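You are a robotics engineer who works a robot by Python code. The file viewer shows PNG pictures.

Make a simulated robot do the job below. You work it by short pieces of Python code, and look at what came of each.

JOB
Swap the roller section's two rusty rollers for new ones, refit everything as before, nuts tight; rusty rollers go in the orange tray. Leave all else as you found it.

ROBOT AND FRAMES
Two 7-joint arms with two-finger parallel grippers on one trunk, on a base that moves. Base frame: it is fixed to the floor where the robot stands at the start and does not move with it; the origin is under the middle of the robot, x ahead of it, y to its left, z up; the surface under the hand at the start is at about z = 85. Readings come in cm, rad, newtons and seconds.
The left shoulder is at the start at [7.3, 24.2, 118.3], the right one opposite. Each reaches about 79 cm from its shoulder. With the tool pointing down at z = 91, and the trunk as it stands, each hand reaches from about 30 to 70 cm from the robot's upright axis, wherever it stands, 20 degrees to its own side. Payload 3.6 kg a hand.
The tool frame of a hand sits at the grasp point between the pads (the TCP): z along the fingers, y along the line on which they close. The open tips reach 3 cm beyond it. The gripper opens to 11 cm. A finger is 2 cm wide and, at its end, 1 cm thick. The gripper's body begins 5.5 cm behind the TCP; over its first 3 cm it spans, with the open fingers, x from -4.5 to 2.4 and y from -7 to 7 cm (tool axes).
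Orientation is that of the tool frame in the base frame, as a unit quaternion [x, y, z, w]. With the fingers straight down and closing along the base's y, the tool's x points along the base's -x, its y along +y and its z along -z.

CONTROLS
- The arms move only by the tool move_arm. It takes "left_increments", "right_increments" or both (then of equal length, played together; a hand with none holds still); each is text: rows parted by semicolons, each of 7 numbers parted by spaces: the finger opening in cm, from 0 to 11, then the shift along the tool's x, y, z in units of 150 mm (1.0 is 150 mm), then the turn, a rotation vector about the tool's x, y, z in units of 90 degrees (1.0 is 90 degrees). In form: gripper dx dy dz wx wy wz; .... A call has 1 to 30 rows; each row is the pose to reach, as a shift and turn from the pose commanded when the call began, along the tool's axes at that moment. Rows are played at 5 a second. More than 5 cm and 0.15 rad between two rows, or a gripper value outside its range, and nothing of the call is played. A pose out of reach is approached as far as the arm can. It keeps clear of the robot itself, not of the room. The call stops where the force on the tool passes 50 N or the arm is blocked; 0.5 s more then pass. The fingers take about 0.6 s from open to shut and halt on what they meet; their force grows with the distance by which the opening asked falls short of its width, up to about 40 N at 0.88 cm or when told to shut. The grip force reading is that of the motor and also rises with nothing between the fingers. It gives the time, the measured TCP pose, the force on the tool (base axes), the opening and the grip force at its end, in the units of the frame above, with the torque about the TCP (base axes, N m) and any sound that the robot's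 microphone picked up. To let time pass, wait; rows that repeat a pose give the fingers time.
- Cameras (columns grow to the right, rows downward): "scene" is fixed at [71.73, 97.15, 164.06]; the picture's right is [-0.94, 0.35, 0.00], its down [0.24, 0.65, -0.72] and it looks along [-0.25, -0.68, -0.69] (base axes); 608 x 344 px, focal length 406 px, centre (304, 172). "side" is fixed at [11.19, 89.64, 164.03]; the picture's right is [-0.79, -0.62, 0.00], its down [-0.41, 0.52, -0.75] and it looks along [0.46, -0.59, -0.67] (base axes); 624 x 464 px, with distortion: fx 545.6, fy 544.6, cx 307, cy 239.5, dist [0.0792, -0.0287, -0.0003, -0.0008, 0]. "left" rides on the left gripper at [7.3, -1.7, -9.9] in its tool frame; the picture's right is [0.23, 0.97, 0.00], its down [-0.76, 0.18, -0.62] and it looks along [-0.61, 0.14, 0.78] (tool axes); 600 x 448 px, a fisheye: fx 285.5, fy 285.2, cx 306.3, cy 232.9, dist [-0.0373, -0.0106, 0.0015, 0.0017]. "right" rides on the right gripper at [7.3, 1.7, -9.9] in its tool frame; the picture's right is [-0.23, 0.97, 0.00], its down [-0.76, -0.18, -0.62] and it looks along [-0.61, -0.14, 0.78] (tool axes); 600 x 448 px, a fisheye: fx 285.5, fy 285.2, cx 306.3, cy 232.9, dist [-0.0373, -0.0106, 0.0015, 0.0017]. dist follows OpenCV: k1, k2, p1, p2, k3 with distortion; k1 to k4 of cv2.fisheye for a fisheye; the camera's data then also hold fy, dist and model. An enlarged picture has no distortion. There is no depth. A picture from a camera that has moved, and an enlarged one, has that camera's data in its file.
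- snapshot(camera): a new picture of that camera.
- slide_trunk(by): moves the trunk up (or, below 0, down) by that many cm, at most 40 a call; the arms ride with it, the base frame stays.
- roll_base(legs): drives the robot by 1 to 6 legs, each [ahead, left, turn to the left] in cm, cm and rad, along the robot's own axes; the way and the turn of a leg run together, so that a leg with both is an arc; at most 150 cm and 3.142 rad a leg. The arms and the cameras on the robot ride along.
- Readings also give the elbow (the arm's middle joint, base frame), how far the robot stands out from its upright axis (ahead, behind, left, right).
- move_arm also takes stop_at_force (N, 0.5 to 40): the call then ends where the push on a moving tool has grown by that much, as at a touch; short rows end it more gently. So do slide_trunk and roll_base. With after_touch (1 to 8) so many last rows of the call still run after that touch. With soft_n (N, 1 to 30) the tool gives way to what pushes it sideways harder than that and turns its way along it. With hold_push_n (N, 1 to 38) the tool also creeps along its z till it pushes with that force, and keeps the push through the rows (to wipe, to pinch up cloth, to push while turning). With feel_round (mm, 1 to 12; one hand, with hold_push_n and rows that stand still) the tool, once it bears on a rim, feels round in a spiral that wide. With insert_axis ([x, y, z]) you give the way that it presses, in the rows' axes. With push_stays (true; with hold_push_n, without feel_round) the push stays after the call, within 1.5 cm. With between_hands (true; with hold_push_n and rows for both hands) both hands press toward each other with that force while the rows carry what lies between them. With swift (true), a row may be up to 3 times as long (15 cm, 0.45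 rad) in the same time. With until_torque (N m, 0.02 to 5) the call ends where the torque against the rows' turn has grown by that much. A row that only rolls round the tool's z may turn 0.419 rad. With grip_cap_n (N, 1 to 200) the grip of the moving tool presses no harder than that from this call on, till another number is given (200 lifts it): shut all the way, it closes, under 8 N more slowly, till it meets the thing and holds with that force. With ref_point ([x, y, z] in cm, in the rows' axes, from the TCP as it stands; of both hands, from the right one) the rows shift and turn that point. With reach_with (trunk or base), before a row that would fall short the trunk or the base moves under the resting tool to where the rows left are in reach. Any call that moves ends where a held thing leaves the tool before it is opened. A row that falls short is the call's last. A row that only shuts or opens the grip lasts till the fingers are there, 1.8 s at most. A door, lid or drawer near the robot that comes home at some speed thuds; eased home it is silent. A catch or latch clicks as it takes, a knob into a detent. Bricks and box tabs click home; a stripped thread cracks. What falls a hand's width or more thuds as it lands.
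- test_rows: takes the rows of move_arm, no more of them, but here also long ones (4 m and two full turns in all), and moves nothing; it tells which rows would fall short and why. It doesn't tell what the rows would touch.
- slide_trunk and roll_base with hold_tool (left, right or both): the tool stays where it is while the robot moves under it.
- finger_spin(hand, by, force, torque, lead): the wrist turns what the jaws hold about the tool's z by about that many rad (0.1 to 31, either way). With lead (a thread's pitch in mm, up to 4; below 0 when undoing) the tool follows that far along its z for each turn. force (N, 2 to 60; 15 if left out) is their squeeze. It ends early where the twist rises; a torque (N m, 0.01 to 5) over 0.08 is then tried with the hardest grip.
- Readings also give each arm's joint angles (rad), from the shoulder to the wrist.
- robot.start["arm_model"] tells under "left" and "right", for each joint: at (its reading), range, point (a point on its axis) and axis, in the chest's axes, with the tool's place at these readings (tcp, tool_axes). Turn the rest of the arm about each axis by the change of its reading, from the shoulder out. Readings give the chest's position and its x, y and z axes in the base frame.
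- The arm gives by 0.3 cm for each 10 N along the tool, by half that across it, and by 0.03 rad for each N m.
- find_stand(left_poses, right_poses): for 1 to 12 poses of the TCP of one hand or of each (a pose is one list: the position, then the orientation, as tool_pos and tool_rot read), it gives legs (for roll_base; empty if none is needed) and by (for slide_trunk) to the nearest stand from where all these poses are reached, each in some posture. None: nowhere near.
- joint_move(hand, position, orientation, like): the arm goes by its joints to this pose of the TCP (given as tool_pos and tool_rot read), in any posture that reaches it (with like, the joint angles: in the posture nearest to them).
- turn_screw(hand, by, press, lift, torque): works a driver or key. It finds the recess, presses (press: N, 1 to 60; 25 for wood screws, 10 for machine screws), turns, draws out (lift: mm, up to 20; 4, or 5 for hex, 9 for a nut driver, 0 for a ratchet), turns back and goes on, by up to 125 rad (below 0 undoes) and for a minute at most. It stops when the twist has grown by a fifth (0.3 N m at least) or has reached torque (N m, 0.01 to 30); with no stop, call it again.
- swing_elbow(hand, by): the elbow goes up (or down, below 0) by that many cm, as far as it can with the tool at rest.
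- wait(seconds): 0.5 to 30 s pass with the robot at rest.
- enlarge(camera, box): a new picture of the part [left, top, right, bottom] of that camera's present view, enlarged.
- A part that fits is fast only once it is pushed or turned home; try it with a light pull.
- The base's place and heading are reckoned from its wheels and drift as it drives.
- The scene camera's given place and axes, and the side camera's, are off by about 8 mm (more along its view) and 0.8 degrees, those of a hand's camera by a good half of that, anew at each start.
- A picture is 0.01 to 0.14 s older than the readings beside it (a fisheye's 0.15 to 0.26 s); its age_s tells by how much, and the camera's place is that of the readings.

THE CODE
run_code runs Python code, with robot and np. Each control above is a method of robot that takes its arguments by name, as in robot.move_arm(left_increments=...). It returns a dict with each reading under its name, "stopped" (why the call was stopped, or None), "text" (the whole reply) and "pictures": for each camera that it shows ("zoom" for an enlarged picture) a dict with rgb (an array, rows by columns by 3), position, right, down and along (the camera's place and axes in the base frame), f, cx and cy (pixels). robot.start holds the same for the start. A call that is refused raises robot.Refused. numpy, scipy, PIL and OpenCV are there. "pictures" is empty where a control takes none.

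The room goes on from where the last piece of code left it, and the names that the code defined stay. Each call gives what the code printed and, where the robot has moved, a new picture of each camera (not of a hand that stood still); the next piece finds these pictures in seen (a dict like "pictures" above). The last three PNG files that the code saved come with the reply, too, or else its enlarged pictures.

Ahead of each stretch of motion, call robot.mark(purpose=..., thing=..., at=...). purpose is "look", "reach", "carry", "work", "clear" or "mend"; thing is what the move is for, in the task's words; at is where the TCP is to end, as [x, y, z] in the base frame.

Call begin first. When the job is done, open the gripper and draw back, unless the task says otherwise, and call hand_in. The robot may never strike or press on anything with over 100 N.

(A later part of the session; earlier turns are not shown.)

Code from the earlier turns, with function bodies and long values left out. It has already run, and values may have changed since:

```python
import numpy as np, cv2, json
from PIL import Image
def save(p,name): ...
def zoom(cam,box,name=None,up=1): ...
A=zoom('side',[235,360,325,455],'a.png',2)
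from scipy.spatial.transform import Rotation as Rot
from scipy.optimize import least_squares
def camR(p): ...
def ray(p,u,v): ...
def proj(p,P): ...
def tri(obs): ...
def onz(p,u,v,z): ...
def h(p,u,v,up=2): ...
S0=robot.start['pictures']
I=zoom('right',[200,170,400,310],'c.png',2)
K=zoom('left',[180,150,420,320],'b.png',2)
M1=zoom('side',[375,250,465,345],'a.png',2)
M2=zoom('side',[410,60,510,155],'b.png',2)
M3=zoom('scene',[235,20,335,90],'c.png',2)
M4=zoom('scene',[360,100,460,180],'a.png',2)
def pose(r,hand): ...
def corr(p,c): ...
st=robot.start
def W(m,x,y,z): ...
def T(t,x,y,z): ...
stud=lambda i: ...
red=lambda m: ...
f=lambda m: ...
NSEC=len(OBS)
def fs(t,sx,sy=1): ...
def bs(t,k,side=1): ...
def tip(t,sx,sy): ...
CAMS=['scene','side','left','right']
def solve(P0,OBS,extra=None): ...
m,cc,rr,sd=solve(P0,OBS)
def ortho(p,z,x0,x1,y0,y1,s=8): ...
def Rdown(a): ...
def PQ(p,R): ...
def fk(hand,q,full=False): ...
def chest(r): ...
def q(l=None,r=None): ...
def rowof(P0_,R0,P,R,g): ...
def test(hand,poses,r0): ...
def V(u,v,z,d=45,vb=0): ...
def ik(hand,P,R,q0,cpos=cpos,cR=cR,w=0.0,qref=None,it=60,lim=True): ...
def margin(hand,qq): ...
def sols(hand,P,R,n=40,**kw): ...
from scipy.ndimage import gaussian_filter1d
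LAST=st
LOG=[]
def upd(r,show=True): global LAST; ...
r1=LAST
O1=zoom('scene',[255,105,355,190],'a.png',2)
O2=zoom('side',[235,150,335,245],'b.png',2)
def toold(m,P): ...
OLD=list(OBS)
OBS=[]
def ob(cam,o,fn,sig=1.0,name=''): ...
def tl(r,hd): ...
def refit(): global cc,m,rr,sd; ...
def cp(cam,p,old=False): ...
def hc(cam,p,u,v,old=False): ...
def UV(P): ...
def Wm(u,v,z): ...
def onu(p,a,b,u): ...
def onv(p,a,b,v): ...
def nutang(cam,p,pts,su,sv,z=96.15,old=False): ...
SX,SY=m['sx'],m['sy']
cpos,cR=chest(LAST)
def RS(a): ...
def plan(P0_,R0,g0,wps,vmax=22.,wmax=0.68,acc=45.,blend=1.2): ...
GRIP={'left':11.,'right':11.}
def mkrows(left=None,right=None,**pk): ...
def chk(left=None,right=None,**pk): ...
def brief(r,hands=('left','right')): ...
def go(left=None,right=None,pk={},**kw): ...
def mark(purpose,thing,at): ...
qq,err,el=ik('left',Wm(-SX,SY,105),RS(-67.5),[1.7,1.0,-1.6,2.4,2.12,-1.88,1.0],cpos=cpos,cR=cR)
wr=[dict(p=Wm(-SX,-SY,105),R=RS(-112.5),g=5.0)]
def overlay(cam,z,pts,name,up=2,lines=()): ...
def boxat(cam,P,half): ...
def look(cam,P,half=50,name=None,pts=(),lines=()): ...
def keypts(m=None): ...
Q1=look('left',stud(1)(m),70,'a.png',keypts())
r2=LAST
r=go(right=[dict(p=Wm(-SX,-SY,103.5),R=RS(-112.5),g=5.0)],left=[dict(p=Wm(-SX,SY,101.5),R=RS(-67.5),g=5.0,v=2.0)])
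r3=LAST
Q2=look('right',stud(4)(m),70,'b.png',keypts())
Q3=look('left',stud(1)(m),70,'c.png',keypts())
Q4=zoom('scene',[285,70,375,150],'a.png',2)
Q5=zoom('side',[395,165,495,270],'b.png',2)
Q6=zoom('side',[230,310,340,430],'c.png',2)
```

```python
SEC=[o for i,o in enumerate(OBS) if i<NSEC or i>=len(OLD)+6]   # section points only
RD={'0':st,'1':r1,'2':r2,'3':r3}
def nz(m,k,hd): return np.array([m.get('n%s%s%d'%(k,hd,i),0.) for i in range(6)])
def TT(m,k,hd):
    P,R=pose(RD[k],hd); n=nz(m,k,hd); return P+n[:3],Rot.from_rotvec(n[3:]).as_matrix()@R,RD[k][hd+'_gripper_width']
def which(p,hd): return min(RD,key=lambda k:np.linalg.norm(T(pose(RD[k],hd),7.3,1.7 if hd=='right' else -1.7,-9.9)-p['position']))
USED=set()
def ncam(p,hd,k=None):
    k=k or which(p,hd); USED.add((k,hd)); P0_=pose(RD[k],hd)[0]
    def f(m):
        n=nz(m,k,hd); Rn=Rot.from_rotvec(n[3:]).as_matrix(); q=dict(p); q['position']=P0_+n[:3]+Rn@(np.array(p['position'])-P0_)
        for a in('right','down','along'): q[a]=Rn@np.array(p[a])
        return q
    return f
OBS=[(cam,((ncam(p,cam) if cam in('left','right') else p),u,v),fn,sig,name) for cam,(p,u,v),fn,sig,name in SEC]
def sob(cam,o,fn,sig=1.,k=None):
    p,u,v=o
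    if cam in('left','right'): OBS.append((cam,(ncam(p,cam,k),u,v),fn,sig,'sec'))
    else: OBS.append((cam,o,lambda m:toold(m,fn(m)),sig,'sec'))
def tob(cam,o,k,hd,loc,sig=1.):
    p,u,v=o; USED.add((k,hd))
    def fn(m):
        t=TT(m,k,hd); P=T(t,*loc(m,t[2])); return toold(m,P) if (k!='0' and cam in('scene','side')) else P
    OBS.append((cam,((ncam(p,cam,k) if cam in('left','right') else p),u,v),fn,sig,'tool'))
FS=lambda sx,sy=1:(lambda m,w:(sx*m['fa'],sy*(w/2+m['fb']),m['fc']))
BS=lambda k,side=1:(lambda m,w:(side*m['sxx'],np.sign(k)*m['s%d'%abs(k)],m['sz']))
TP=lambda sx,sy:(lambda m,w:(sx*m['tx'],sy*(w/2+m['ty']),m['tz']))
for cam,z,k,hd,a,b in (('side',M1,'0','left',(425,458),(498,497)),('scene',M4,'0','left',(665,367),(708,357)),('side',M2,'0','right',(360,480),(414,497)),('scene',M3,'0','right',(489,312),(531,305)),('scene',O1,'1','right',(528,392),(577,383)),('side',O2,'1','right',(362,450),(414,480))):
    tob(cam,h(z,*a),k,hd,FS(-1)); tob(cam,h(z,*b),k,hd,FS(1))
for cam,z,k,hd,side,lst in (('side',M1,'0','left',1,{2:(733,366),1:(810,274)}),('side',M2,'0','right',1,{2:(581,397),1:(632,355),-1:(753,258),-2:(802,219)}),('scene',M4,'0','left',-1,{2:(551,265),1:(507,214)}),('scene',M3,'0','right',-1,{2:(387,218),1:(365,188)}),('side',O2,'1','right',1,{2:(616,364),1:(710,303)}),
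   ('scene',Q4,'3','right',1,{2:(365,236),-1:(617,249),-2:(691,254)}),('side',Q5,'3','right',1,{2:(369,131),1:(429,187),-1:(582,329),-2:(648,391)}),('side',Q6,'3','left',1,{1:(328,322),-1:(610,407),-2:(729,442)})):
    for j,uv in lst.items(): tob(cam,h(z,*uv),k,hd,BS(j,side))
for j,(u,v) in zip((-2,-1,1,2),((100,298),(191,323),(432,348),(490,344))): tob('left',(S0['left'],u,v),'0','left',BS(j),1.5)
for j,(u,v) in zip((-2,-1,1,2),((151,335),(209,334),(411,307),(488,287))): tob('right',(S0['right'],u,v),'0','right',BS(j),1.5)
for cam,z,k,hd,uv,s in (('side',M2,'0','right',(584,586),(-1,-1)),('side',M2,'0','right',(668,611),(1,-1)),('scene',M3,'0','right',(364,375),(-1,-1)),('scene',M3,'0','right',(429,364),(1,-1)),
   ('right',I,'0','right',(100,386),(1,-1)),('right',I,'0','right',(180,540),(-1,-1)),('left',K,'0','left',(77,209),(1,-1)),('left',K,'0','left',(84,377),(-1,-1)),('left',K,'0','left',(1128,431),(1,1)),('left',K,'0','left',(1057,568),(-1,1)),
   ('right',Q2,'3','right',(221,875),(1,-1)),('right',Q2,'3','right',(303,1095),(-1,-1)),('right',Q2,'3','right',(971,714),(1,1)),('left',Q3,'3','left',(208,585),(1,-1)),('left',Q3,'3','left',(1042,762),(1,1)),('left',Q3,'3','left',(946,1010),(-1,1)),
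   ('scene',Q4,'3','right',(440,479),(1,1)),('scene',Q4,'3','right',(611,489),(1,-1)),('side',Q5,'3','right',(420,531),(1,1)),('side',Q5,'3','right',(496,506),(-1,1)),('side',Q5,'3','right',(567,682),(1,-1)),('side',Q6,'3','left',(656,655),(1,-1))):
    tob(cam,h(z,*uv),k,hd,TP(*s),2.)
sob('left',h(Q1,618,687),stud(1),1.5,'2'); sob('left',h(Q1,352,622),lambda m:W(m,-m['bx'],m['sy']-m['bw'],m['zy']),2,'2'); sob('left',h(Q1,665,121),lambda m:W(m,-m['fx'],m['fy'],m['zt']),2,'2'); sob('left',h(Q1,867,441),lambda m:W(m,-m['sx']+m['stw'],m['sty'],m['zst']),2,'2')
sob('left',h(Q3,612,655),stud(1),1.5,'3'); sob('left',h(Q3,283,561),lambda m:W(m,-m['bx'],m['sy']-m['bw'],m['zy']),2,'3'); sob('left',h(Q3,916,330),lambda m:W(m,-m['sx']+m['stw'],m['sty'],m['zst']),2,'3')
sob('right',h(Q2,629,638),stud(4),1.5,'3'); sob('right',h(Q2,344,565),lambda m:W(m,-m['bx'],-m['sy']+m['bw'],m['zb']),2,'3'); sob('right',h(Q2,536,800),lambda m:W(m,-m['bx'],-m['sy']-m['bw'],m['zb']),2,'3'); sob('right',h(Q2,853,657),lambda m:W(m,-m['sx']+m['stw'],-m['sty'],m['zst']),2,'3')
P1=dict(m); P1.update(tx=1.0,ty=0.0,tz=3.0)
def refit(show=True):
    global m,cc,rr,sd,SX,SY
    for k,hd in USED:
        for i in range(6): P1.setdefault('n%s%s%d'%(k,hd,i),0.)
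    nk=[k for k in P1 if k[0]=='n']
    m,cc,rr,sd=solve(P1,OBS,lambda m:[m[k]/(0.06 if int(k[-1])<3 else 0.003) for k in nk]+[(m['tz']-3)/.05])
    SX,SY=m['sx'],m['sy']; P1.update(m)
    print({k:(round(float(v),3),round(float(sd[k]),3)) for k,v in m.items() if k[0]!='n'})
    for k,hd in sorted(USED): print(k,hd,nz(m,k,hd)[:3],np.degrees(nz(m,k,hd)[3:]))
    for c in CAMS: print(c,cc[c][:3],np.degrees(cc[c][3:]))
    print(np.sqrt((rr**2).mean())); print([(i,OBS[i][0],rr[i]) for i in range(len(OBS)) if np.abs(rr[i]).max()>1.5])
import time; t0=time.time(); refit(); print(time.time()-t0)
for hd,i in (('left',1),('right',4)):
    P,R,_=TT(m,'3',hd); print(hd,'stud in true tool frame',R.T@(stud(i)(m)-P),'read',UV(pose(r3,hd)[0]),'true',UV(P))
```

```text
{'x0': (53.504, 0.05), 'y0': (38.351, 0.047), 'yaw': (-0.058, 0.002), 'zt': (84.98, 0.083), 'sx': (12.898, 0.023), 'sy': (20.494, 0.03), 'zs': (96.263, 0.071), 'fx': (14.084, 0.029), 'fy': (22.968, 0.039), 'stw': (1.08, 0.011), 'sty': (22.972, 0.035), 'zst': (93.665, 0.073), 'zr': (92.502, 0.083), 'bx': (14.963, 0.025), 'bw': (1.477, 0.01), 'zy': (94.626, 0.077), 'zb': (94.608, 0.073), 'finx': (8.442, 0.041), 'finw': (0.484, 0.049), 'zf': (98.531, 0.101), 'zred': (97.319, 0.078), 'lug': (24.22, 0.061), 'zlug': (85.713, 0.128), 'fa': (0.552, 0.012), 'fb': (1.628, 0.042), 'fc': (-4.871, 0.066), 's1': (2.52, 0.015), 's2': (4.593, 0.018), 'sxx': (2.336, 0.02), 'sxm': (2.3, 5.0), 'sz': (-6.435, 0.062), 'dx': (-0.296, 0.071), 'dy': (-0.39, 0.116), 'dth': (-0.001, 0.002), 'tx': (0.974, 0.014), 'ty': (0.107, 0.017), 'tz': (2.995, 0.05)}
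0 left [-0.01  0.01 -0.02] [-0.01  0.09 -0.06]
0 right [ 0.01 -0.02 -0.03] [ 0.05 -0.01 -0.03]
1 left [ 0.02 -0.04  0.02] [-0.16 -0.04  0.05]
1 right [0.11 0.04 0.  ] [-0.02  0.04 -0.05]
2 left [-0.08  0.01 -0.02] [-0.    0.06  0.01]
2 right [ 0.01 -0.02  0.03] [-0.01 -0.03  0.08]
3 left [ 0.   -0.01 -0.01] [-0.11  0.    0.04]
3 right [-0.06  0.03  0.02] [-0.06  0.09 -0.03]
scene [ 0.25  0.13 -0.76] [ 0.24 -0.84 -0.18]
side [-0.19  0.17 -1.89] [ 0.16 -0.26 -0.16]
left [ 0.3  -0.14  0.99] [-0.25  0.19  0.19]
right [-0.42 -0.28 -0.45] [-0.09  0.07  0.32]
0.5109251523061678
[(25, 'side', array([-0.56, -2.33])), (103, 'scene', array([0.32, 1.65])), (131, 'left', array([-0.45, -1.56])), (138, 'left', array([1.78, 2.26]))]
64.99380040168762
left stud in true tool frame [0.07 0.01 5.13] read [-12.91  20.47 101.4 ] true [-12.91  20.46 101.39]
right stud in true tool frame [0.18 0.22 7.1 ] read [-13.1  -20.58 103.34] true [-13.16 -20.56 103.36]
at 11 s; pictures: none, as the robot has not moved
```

```python
ZN=97.85
mark('reach','nuts (near pair)',Wm(-SX,SY,ZN))
r=go(left=[dict(p=Wm(-SX,SY,ZN),R=RS(-69),g=4.3,v=6)],right=[dict(p=Wm(-SX,-SY,101),R=RS(-114),g=4.6,v=8),dict(p=Wm(-SX,-SY,ZN),g=4.3,v=6)],pk=dict(blend=.4))
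U1=look('left',stud(1)(m),80,'a.png',keypts())
U2=look('right',stud(4)(m),80,'b.png',keypts())
```

```text
5 rows
t 13.0 stopped: None {}
  left uvz [-12.74  20.48  97.6 ] a,tilt [-69.11   0.57   0.04] F [-1.3, -0.3, 1.3] M [0.0, 0.02, 0.02] w 4.28 gf 0.0 q [ 1.66  0.98 -1.58  2.42  2.12 -1.9   0.83]
  right uvz [-12.89 -20.37  97.84] a,tilt [-114.     -0.03   -0.16] F [-0.1, -0.1, -0.3] M [0.01, 0.0, -0.04] w 4.24 gf 0.1 q [ 1.78  0.98 -1.71  2.44 -2.17  1.8  -0.25]
  > left joints allow a turn about the tool's z of: [4.363, -2.269]
  > right joints allow a turn about the tool's z of: [3.84, -2.967]
at 13 s; pictures: scene, right, left, side, a.png, b.png
```

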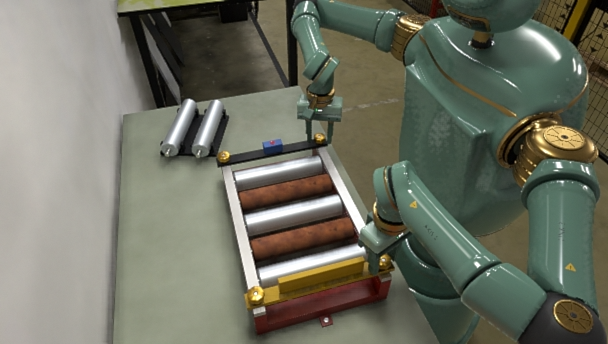

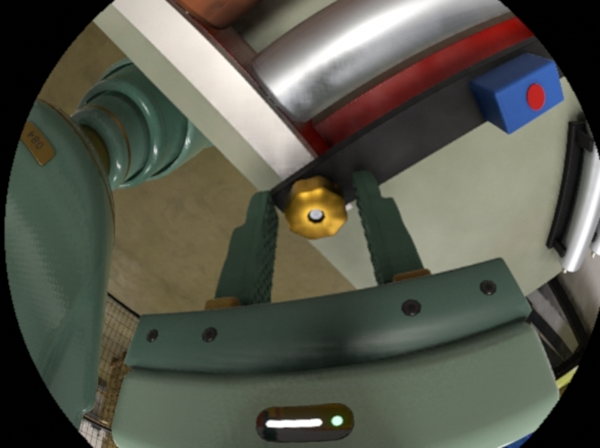

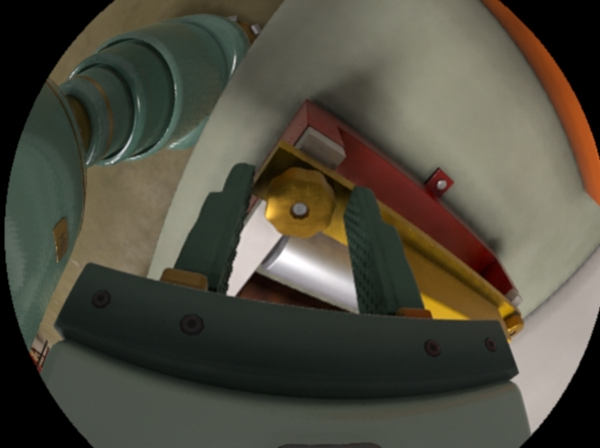

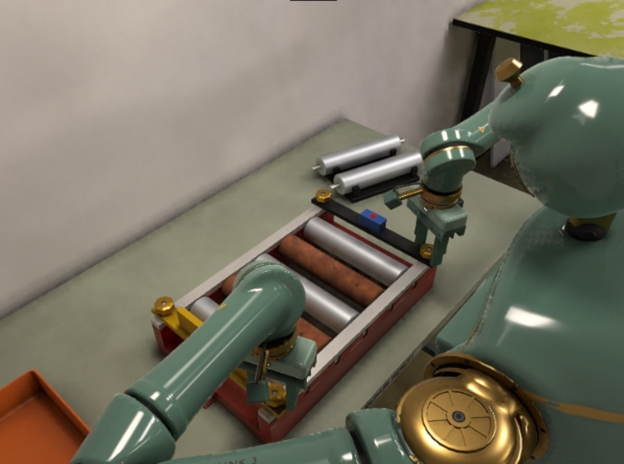

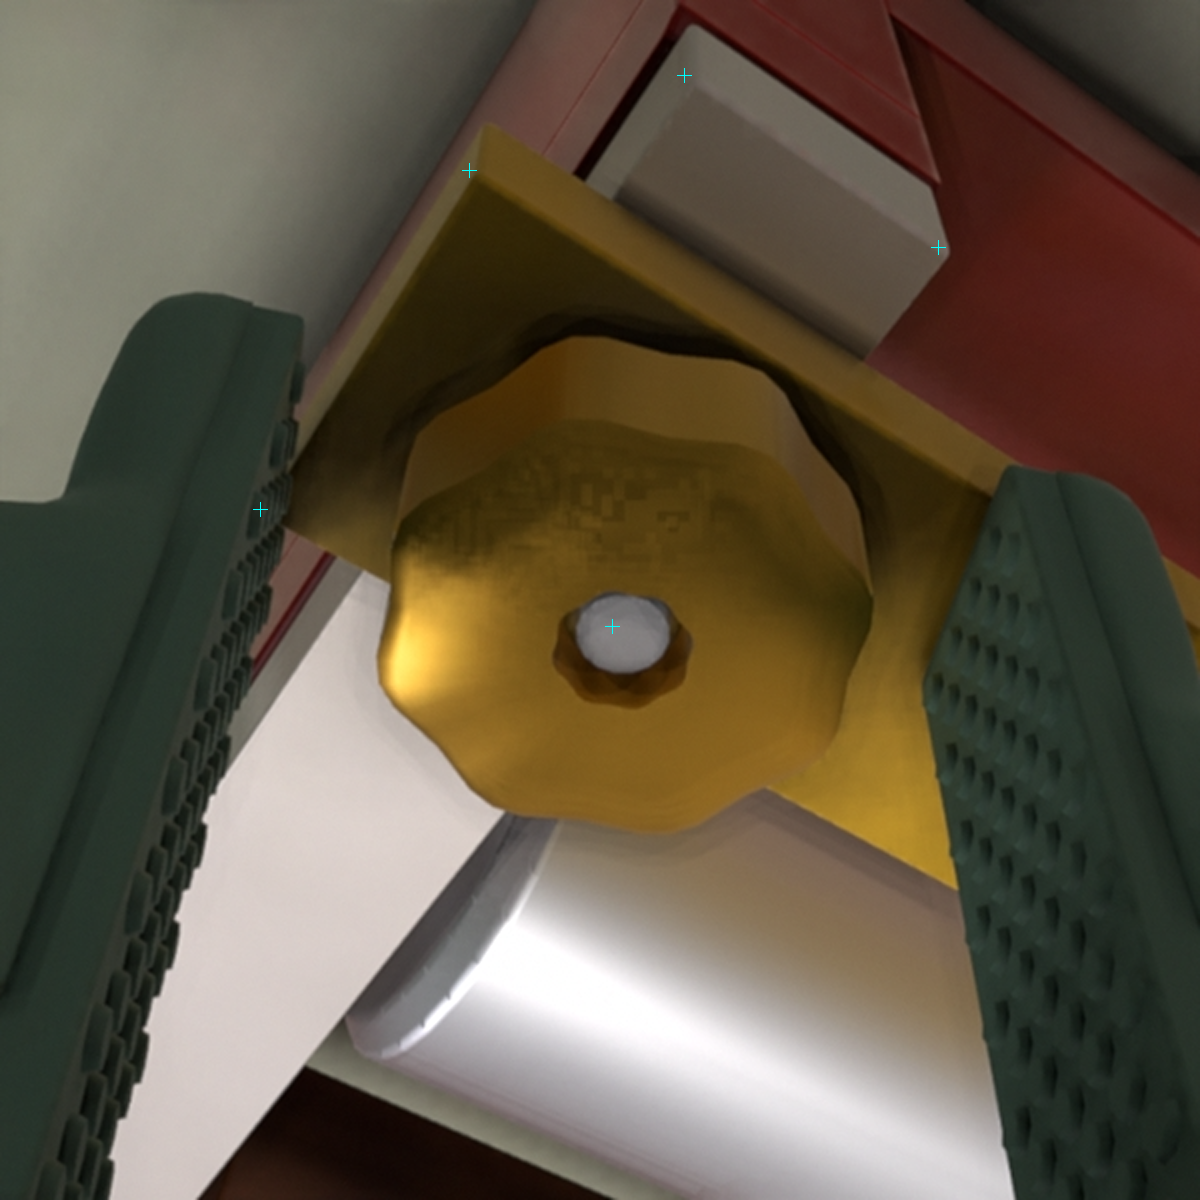

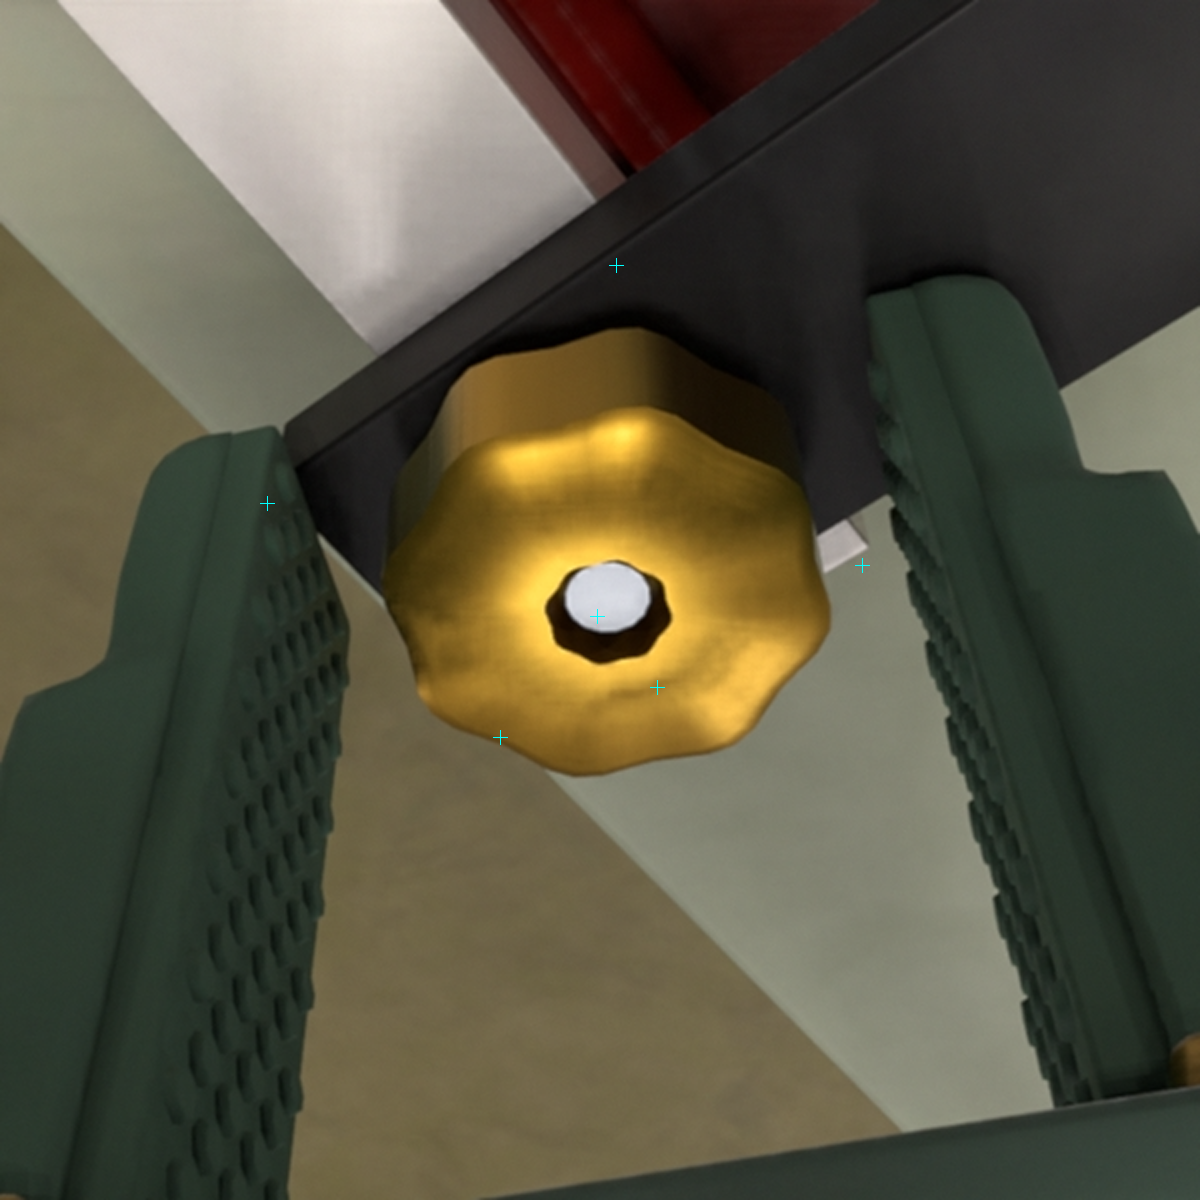

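```python
def fixpose(hd,z,obs,r=None,sp=0.12,sr=0.005):
    r=r or LAST; P0_,R0=pose(r,hd); p=cp(hd,z)
    def cam(n):
        Rn=Rot.from_rotvec(n[3:]).as_matrix(); q=dict(p); q['position']=P0_+n[:3]+Rn@(np.array(p['position'])-P0_)
        for a in('right','down','along'): q[a]=Rn@np.array(p[a])
        return q
    def res(n): return np.r_[np.concatenate([(proj(cam(n),P)[0]-h(0,u,v)[1:])/1.5 for (u,v),P in obs]),n[:3]/sp,n[3:]/sr]
    s=least_squares(res,np.zeros(6)); n=s.x
    return P0_+n[:3],Rot.from_rotvec(n[3:]).as_matrix()@R0,cam(n),s.fun[:-6]
def show(P,R,t=''): print(t,UV(P),Rot.from_matrix(R@RS(0).T).as_euler('ZYX',degrees=True))
P,R,_,f=fixpose('left',U1,[((622,632),stud(1)(m)),((950,255),Wm(-SX+m['stw'],m['sty'],m['zst'])),((690,85),Wm(-SX-m['stw'],m['sty'],m['zst'])),((478,178),Wm(-m['bx'],SY+m['bw'],m['zy'])),((487,122),Wm(-m['bx'],SY+m['bw'],m['zst']))]); show(P,R,'left true'); print(f)
P,R,_,f=fixpose('right',U2,[((607,597),stud(4)(m)),((869,547),Wm(-SX+m['stw'],-m['sty'],m['zst'])),((286,426),Wm(-m['bx'],-SY+m['bw'],m['zst']))]); show(P,R,'right true'); print(f)
def comp(cmd,meas,tg): return cmd[0]+cmd[1]@(meas[1].T@(tg[0]-meas[0])), cmd[1]@meas[1].T@tg[1]
mo=dict(m); mo.update(x0=53.364,y0=38.352,yaw=-0.0612)
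RSo=lambda a:Rdown(mo['yaw']+np.radians(a))
c=(W(mo,-12.915,20.499,105),RSo(-67.5)); show(*c,'cmd'); show(*pose(r2,'left'),'read')
c=comp(c,pose(r2,'left'),(W(mo,-12.915,20.499,101.5),RSo(-67.5))); show(*c,'cmd'); show(*pose(r3,'left'),'read')
c=comp(c,pose(r3,'left'),(Wm(-SX,SY,ZN),RS(-69))); show(*c,'cmd'); show(*pose(LAST,'left'),'read')
for r_ in (st,r1,r2,r3,LAST):
    for hd in('left','right'):
        cp_,cR_=chest(r_); P,O=fk(hd,r_[hd+'_joint angles']); print(hd,cp_+cR_@P-pose(r_,hd)[0],np.degrees(Rot.from_matrix(cR_@O@pose(r_,hd)[1].T).as_rotvec()),cp_)
```

```text
left true [-12.81  20.47  97.56] [-69.15   0.6    0.02]
[-0.39  0.48 -1.12 -0.27  0.96 -1.06  0.05 -0.09  0.38  0.85]
right true [-13.   -20.41  97.93] [-114.11   -0.09   -0.07]
[-0.3   0.18  0.12  0.51  0.12 -0.47]
cmd [-12.99  20.53 105.  ] [-67.69   0.     0.  ]
read [-12.9   20.56 105.09] [-67.3   -0.02  -0.26]
cmd [-13.07  20.52 101.41] [-68.07   0.03   0.25]
read [-12.91  20.47 101.4 ] [-67.97  -0.39   0.24]
cmd [-13.06  20.57  97.86] [-69.1    0.41   0.  ]
read [-12.74  20.48  97.6 ] [-69.11   0.57   0.04]
left [-0.08 -0.04 -0.05] [-0.05 -0.07  0.11] [  5.36  -0.   118.45]
right [-0.06 -0.11 -0.07] [-0.04 -0.04  0.02] [  5.36  -0.   118.45]
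left [-0.04 -0.26  0.15] [ 0.07 -0.07  0.01] [ 12.63  40.5  118.65]
right [ 0.13 -0.08  0.16] [-0.05 -0.16 -0.04] [ 12.63  40.5  118.65]
left [0.01 0.01 0.02] [ 0.05  0.01 -0.08] [ 12.66  40.5  118.75]
right [-0.07  0.03  0.13] [ 0.   -0.13 -0.01] [ 12.66  40.5  118.75]
left [-0.05  0.07  0.11] [ 0.18  0.03 -0.1 ] [ 12.63  40.49 118.76]
right [-0.1   0.08  0.12] [-0.09  0.03  0.01] [ 12.63  40.49 118.76]
left [-0.09  0.03  0.18] [-0.1  -0.02 -0.14] [ 12.61  40.47 118.76]
right [-0.02  0.02  0.06] [ 0.03  0.03 -0.09] [ 12.61  40.47 118.76]
at 13 s; pictures: none, as the robot has not moved
```

```python
mark('work','nut (near left)',Wm(-SX,SY,ZN))
r=go(left=[dict(p=Wm(-SX-.03,SY,ZN+.05),R=RS(-69),g=3.7,v=3)])
r=upd(robot.finger_spin(hand='left',by=-6.28,force=30,torque=1.5,lead=-1.5),False); brief(r,('left',))
U3=look('left',stud(1)(m),80,'a.png',keypts())
U4=look('side',stud(1)(m),50,'b.png')
```

```text
1 rows
t 13.5 stopped: None {}
  left uvz [-13.07  20.49  98.02] a,tilt [-69.18  -0.29   0.19] F [0.0, 1.0, 0.0] M [0.02, 0.01, -0.01] w 3.69 gf 0.1 q [ 1.67  1.   -1.57  2.43  2.12 -1.9   0.83]
  > left joints allow a turn about the tool's z of: [4.363, -2.269]
t 46.5 stopped: None {}
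  left uvz [-12.94  20.69  98.15] a,tilt [-69.27  -0.76   0.09] F [-0.3, -0.1, -0.1] M [0.02, -0.03, -0.02] w 4.43 gf 0.1 q [ 1.73  1.   -1.64  2.43  2.1  -1.83  0.79]
  > fingers rolled: -6.283
  > strokes: 4
at 47 s; pictures: scene, left, side, a.png, b.png
```

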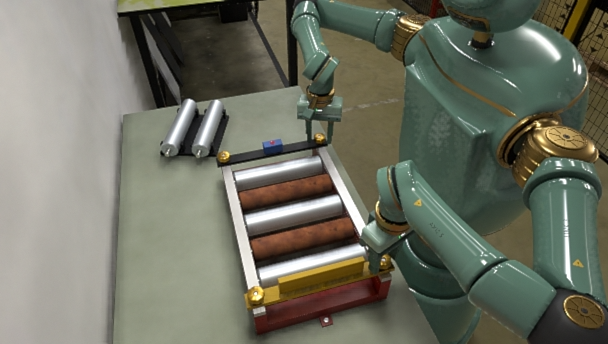

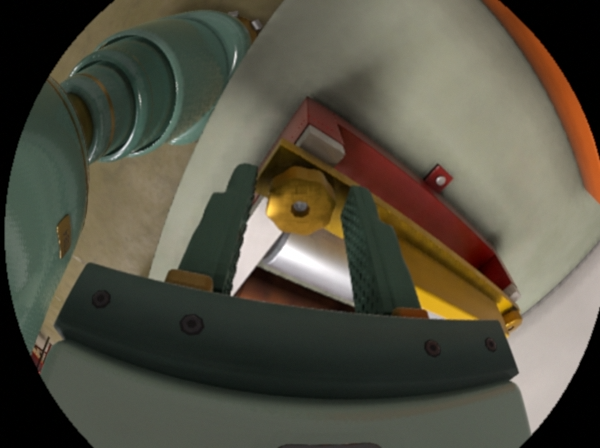

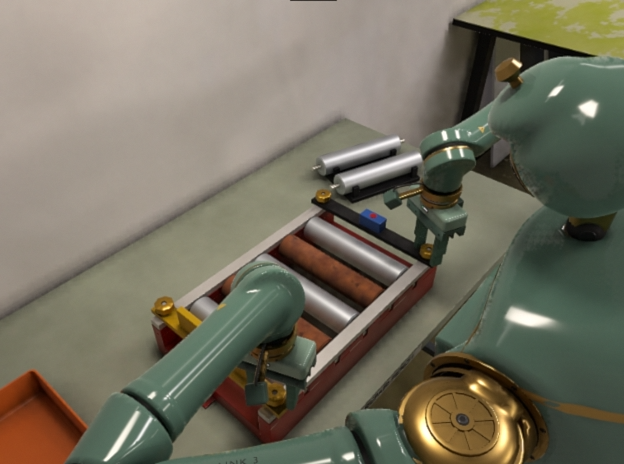

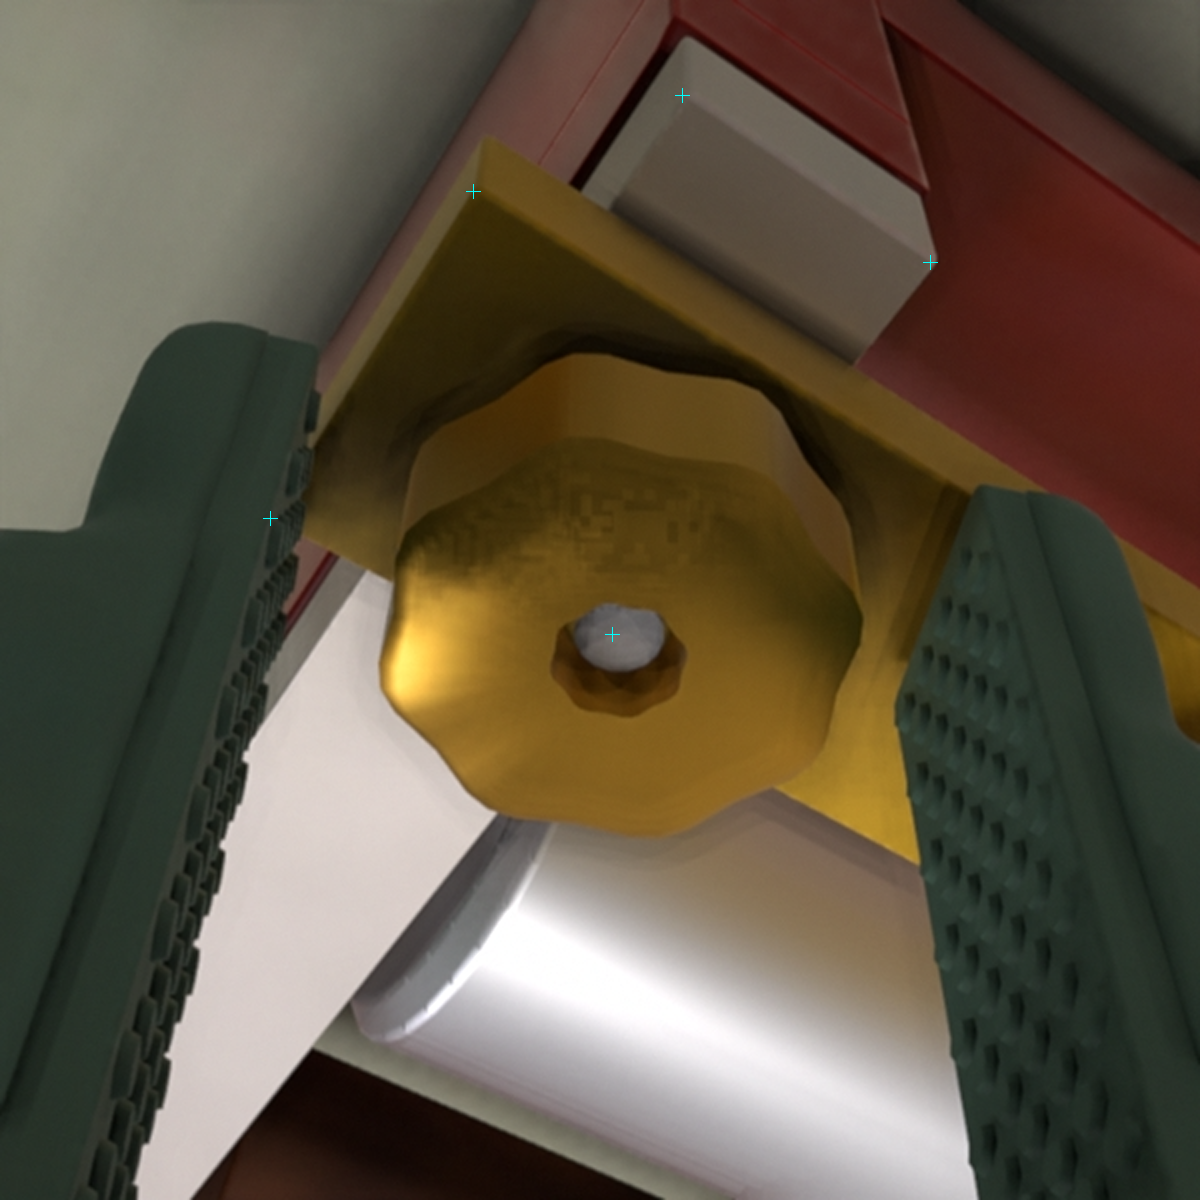

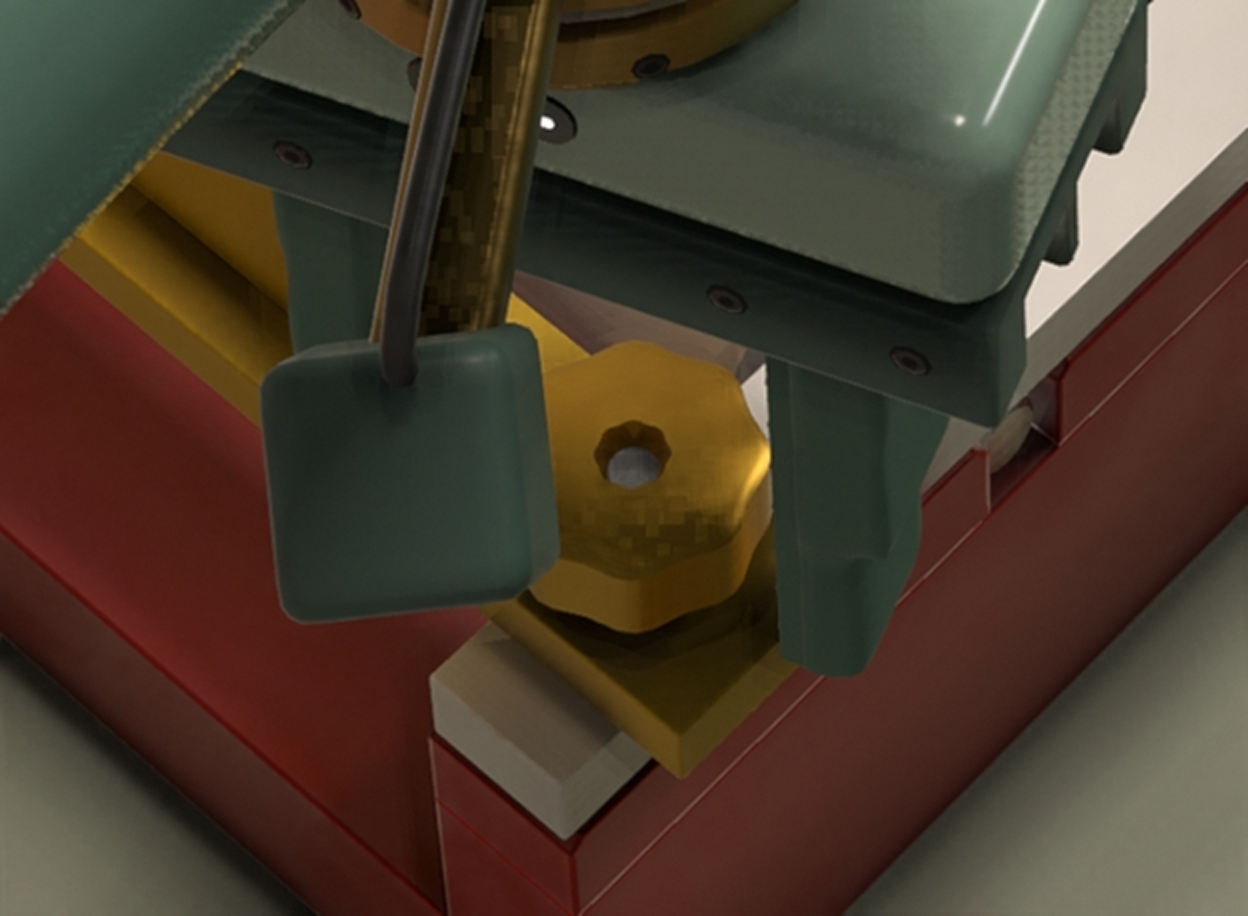

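```python
def onaxis(p,u,v,P):
    o,d=ray(p,u,v); t=(np.array(P[:2])-o[:2])@d[:2]/(d[:2]@d[:2]); X=o+t*d; return X[2],np.linalg.norm(X[:2]-P[:2])
rU1=LOG[-3]
_,_,c1,f=fixpose('left',U1,[((622,632),stud(1)(m)),((950,255),Wm(-SX+m['stw'],m['sty'],m['zst'])),((690,85),Wm(-SX-m['stw'],m['sty'],m['zst'])),((487,122),Wm(-m['bx'],SY+m['bw'],m['zst']))],rU1)
P,R,c3,f=fixpose('left',U3,[((619,634),stud(1)(m)),((937,266),Wm(-SX+m['stw'],m['sty'],m['zst'])),((686,100),Wm(-SX-m['stw'],m['sty'],m['zst'])),((485,135),Wm(-m['bx'],SY+m['bw'],m['zst']))]); show(P,R)
print(onaxis(*h(c1,622.5,651),stud(1)(m)),onaxis(*h(c3,619,660),stud(1)(m)))
print(onaxis(*hc('side',A,573,315),stud(1)(m)),onaxis(*hc('side',Q6,546,629),stud(1)(m)),onaxis(*hc('side',U4,632,454),stud(1)(m)))
print('front lobe bottom',onaxis(*hc('side',A,573,458),stud(1)(m)),onaxis(*hc('side',U4,634,633),stud(1)(m)))
```

```text
 [-12.97  20.68  98.13] [-69.23  -0.72   0.09]
(np.float64(96.4658934797249), np.float64(0.013485351160590289)) (np.float64(96.54367736183387), np.float64(0.016362584174920324))
(np.float64(96.4571912030361), np.float64(0.005549229041749028)) (np.float64(96.54591856114922), np.float64(0.005456836130303595)) (np.float64(96.55931758355604), np.float64(0.013901309206164093))
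front lobe bottom (np.float64(92.62221656490193), np.float64(0.15899197681619204)) (np.float64(92.76213638524784), np.float64(0.1421825030423552))
at 47 s; pictures: none, as the robot has not moved
```

```python
def spin(hd,by,**kw):
    t0=time.time(); r=upd(robot.finger_spin(hand=hd,by=by,**kw),False); brief(r,(hd,)); GRIP[hd]=r[hd+'_gripper_width']; print('wall',round(time.time()-t0)); return r
mark('work','nut (near left)',Wm(-SX,SY,98.6))
r=spin('left',-31,force=15,lead=-1.0)
U5=look('left',stud(1)(m),80,'a.png',keypts())
U6=look('side',stud(1)(m),50,'b.png')
```

```text
t 120.3 stopped: None {}
  left uvz [-12.93  20.69  98.46] a,tilt [41.24  0.02 -0.36] F [0.1, 0.2, -0.1] M [0.02, 0.0, -0.01] w 4.44 gf 0.0 q [ 2.02  0.96 -1.95  2.43  2.07 -1.62  2.63]
  > fingers rolled: -17.628
  > strokes: 7
wall 101
at 120 s; pictures: scene, left, side, a.png, b.png
```

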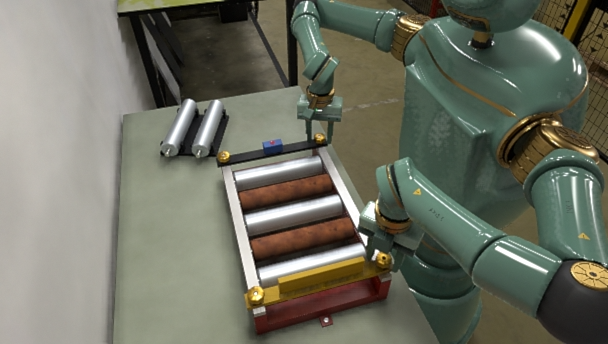

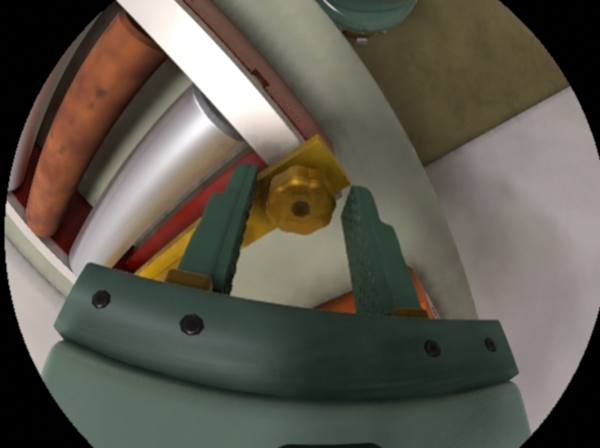

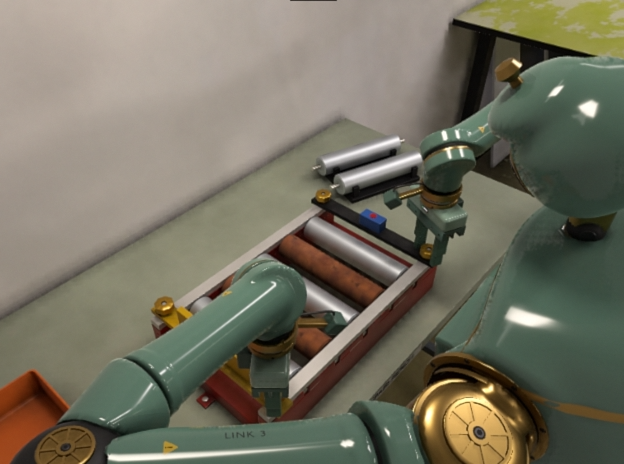

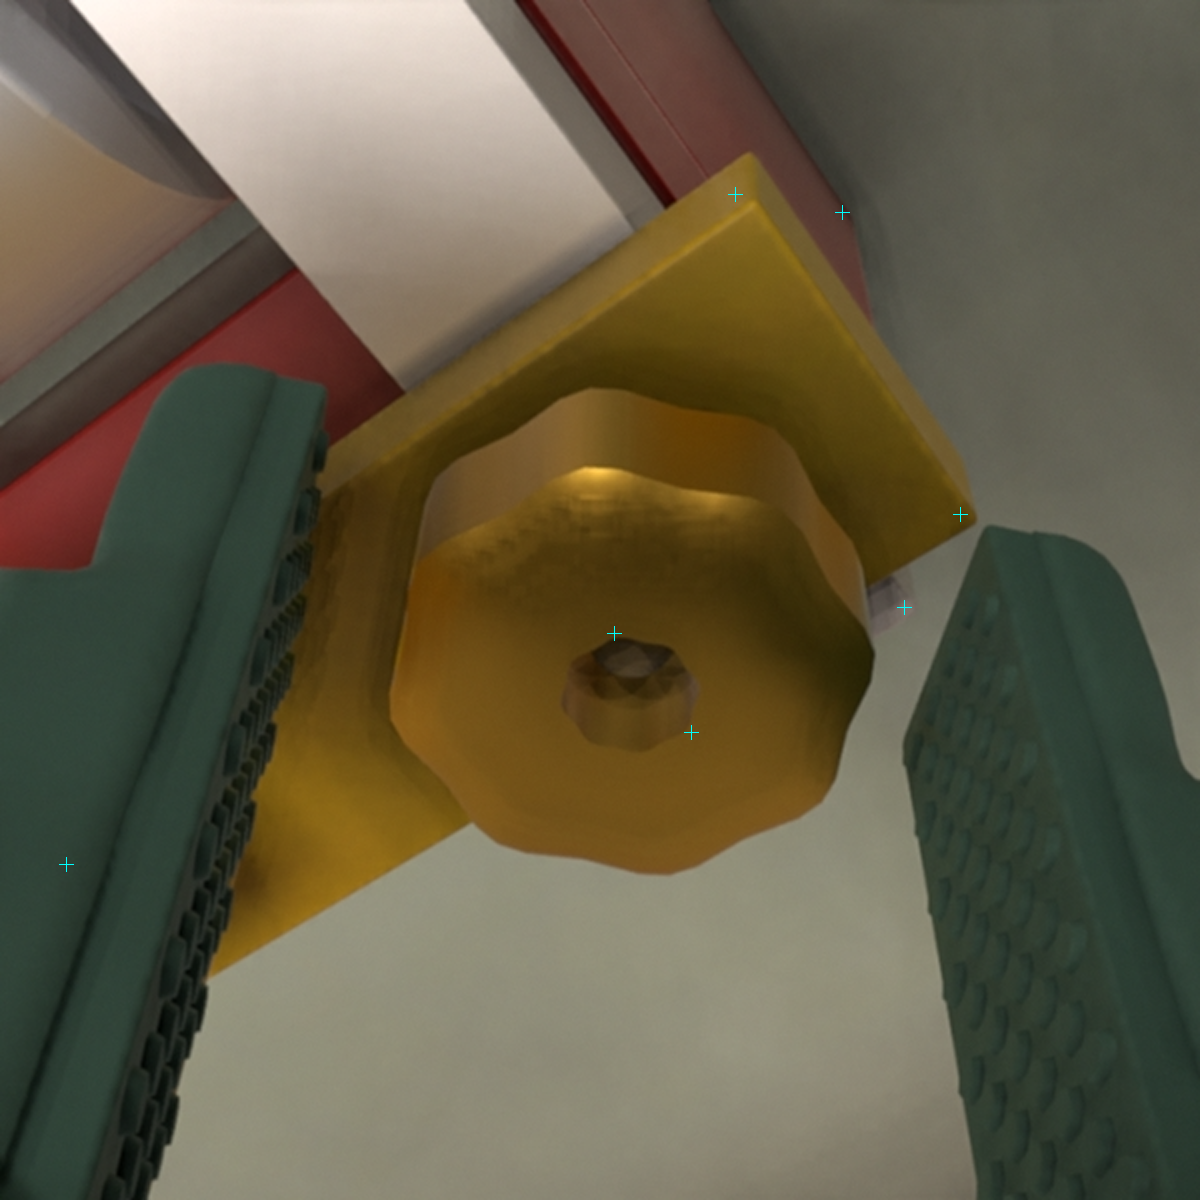

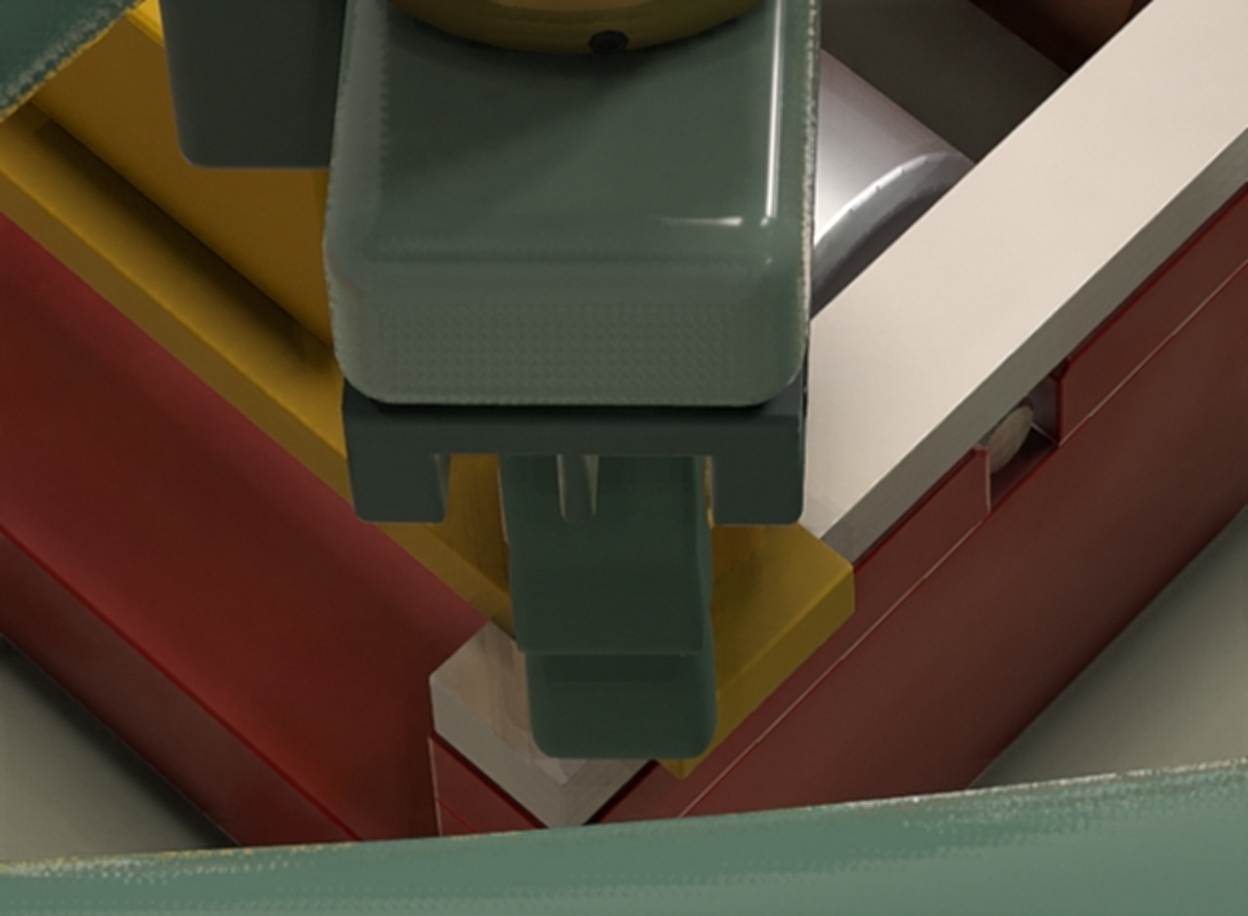

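```python
P,R,c5,f=fixpose('left',U5,[((755,201),Wm(-m['bx'],SY-m['bw'],m['zy'])),((978,521),Wm(-m['bx'],SY+m['bw'],m['zy'])),((750,151),Wm(-m['bx'],SY-m['bw'],m['zst'])),((850,217),Wm(-m['fx'],m['fy'],m['zt']))]); show(P,R); print(f)
print(onaxis(*h(c5,630,694),stud(1)(m)))
print(LAST['text'])
```

```text
[-12.84  20.59  98.43] [41.31  0.07 -0.26]
[-0.11 -0.07 -0.25 -0.05 -0.1   0.09  0.43 -0.05]
(np.float64(96.91389660038689), np.float64(0.011766837113142038))
time: 120.3
left_tool_pos: [41.79, 59.76, 98.46]
left_tool_rot: [-0.325, 0.946, -0.003, 0.001]
left_contact_force: [0.1, 0.2, -0.1]
left_mean force: [-0.03, 0.15, -0.34]
left_moment: [0.02, 0.0, -0.01]
left_gripper_width: 4.44
left_finger_force: 0.0
left_joint angles: [2.021, 0.958, -1.946, 2.431, 2.07, -1.62, 2.632]
left_elbow: [36.6, 87.41, 123.39]
right_tool_pos: [39.48, 18.77, 97.85]
right_tool_rot: [0.854, 0.52, -0.001, -0.001]
right_contact_force: [0.1, 0.3, -0.1]
right_mean force: [-0.04, -0.26, -0.05]
right_moment: [0.0, 0.0, -0.01]
right_gripper_width: 4.24
right_finger_force: 0.1
right_joint angles: [1.782, 0.981, -1.707, 2.435, -2.169, 1.798, -0.25]
right_elbow: [31.9, -8.99, 119.34]
trunk travel left (down, up): [-30.1, 46.3]
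robot x, y, heading: [7.21, 40.65, -0.047]
stands out: [40.4, 28.5, 55.1, 55.0]
chest position: [12.63, 40.48, 118.76]
chest axes: [[0.9879, -0.0485, -0.1474], [0.0491, 0.9988, 0.0], [0.1472, -0.0072, 0.9891]]
fingers rolled: -17.628
strokes: 7
at 120 s; pictures: none, as the robot has not moved
```

```python
mark('work','nut (near left)',Wm(-SX,SY,99))
r=spin('left',-31,force=15,lead=-1.25)
U5=look('left',stud(1)(m),80,'a.png',keypts())
```

```text
t 137.0 stopped: it has come off its thread and is still held {}
  left uvz [-12.97  20.46  98.91] a,tilt [51.33  0.46  0.11] F [-0.7, -0.3, -0.7] M [0.01, -0.01, -0.01] w 2.81 gf 12.5 q [ 2.07  0.95 -1.98  2.43  2.09 -1.59  2.79]
  > fingers rolled: -3.316
  > strokes: 2
  > stopped: it has come off its thread and is still held
wall 17
at 137 s; pictures: scene, left, side, a.png
```

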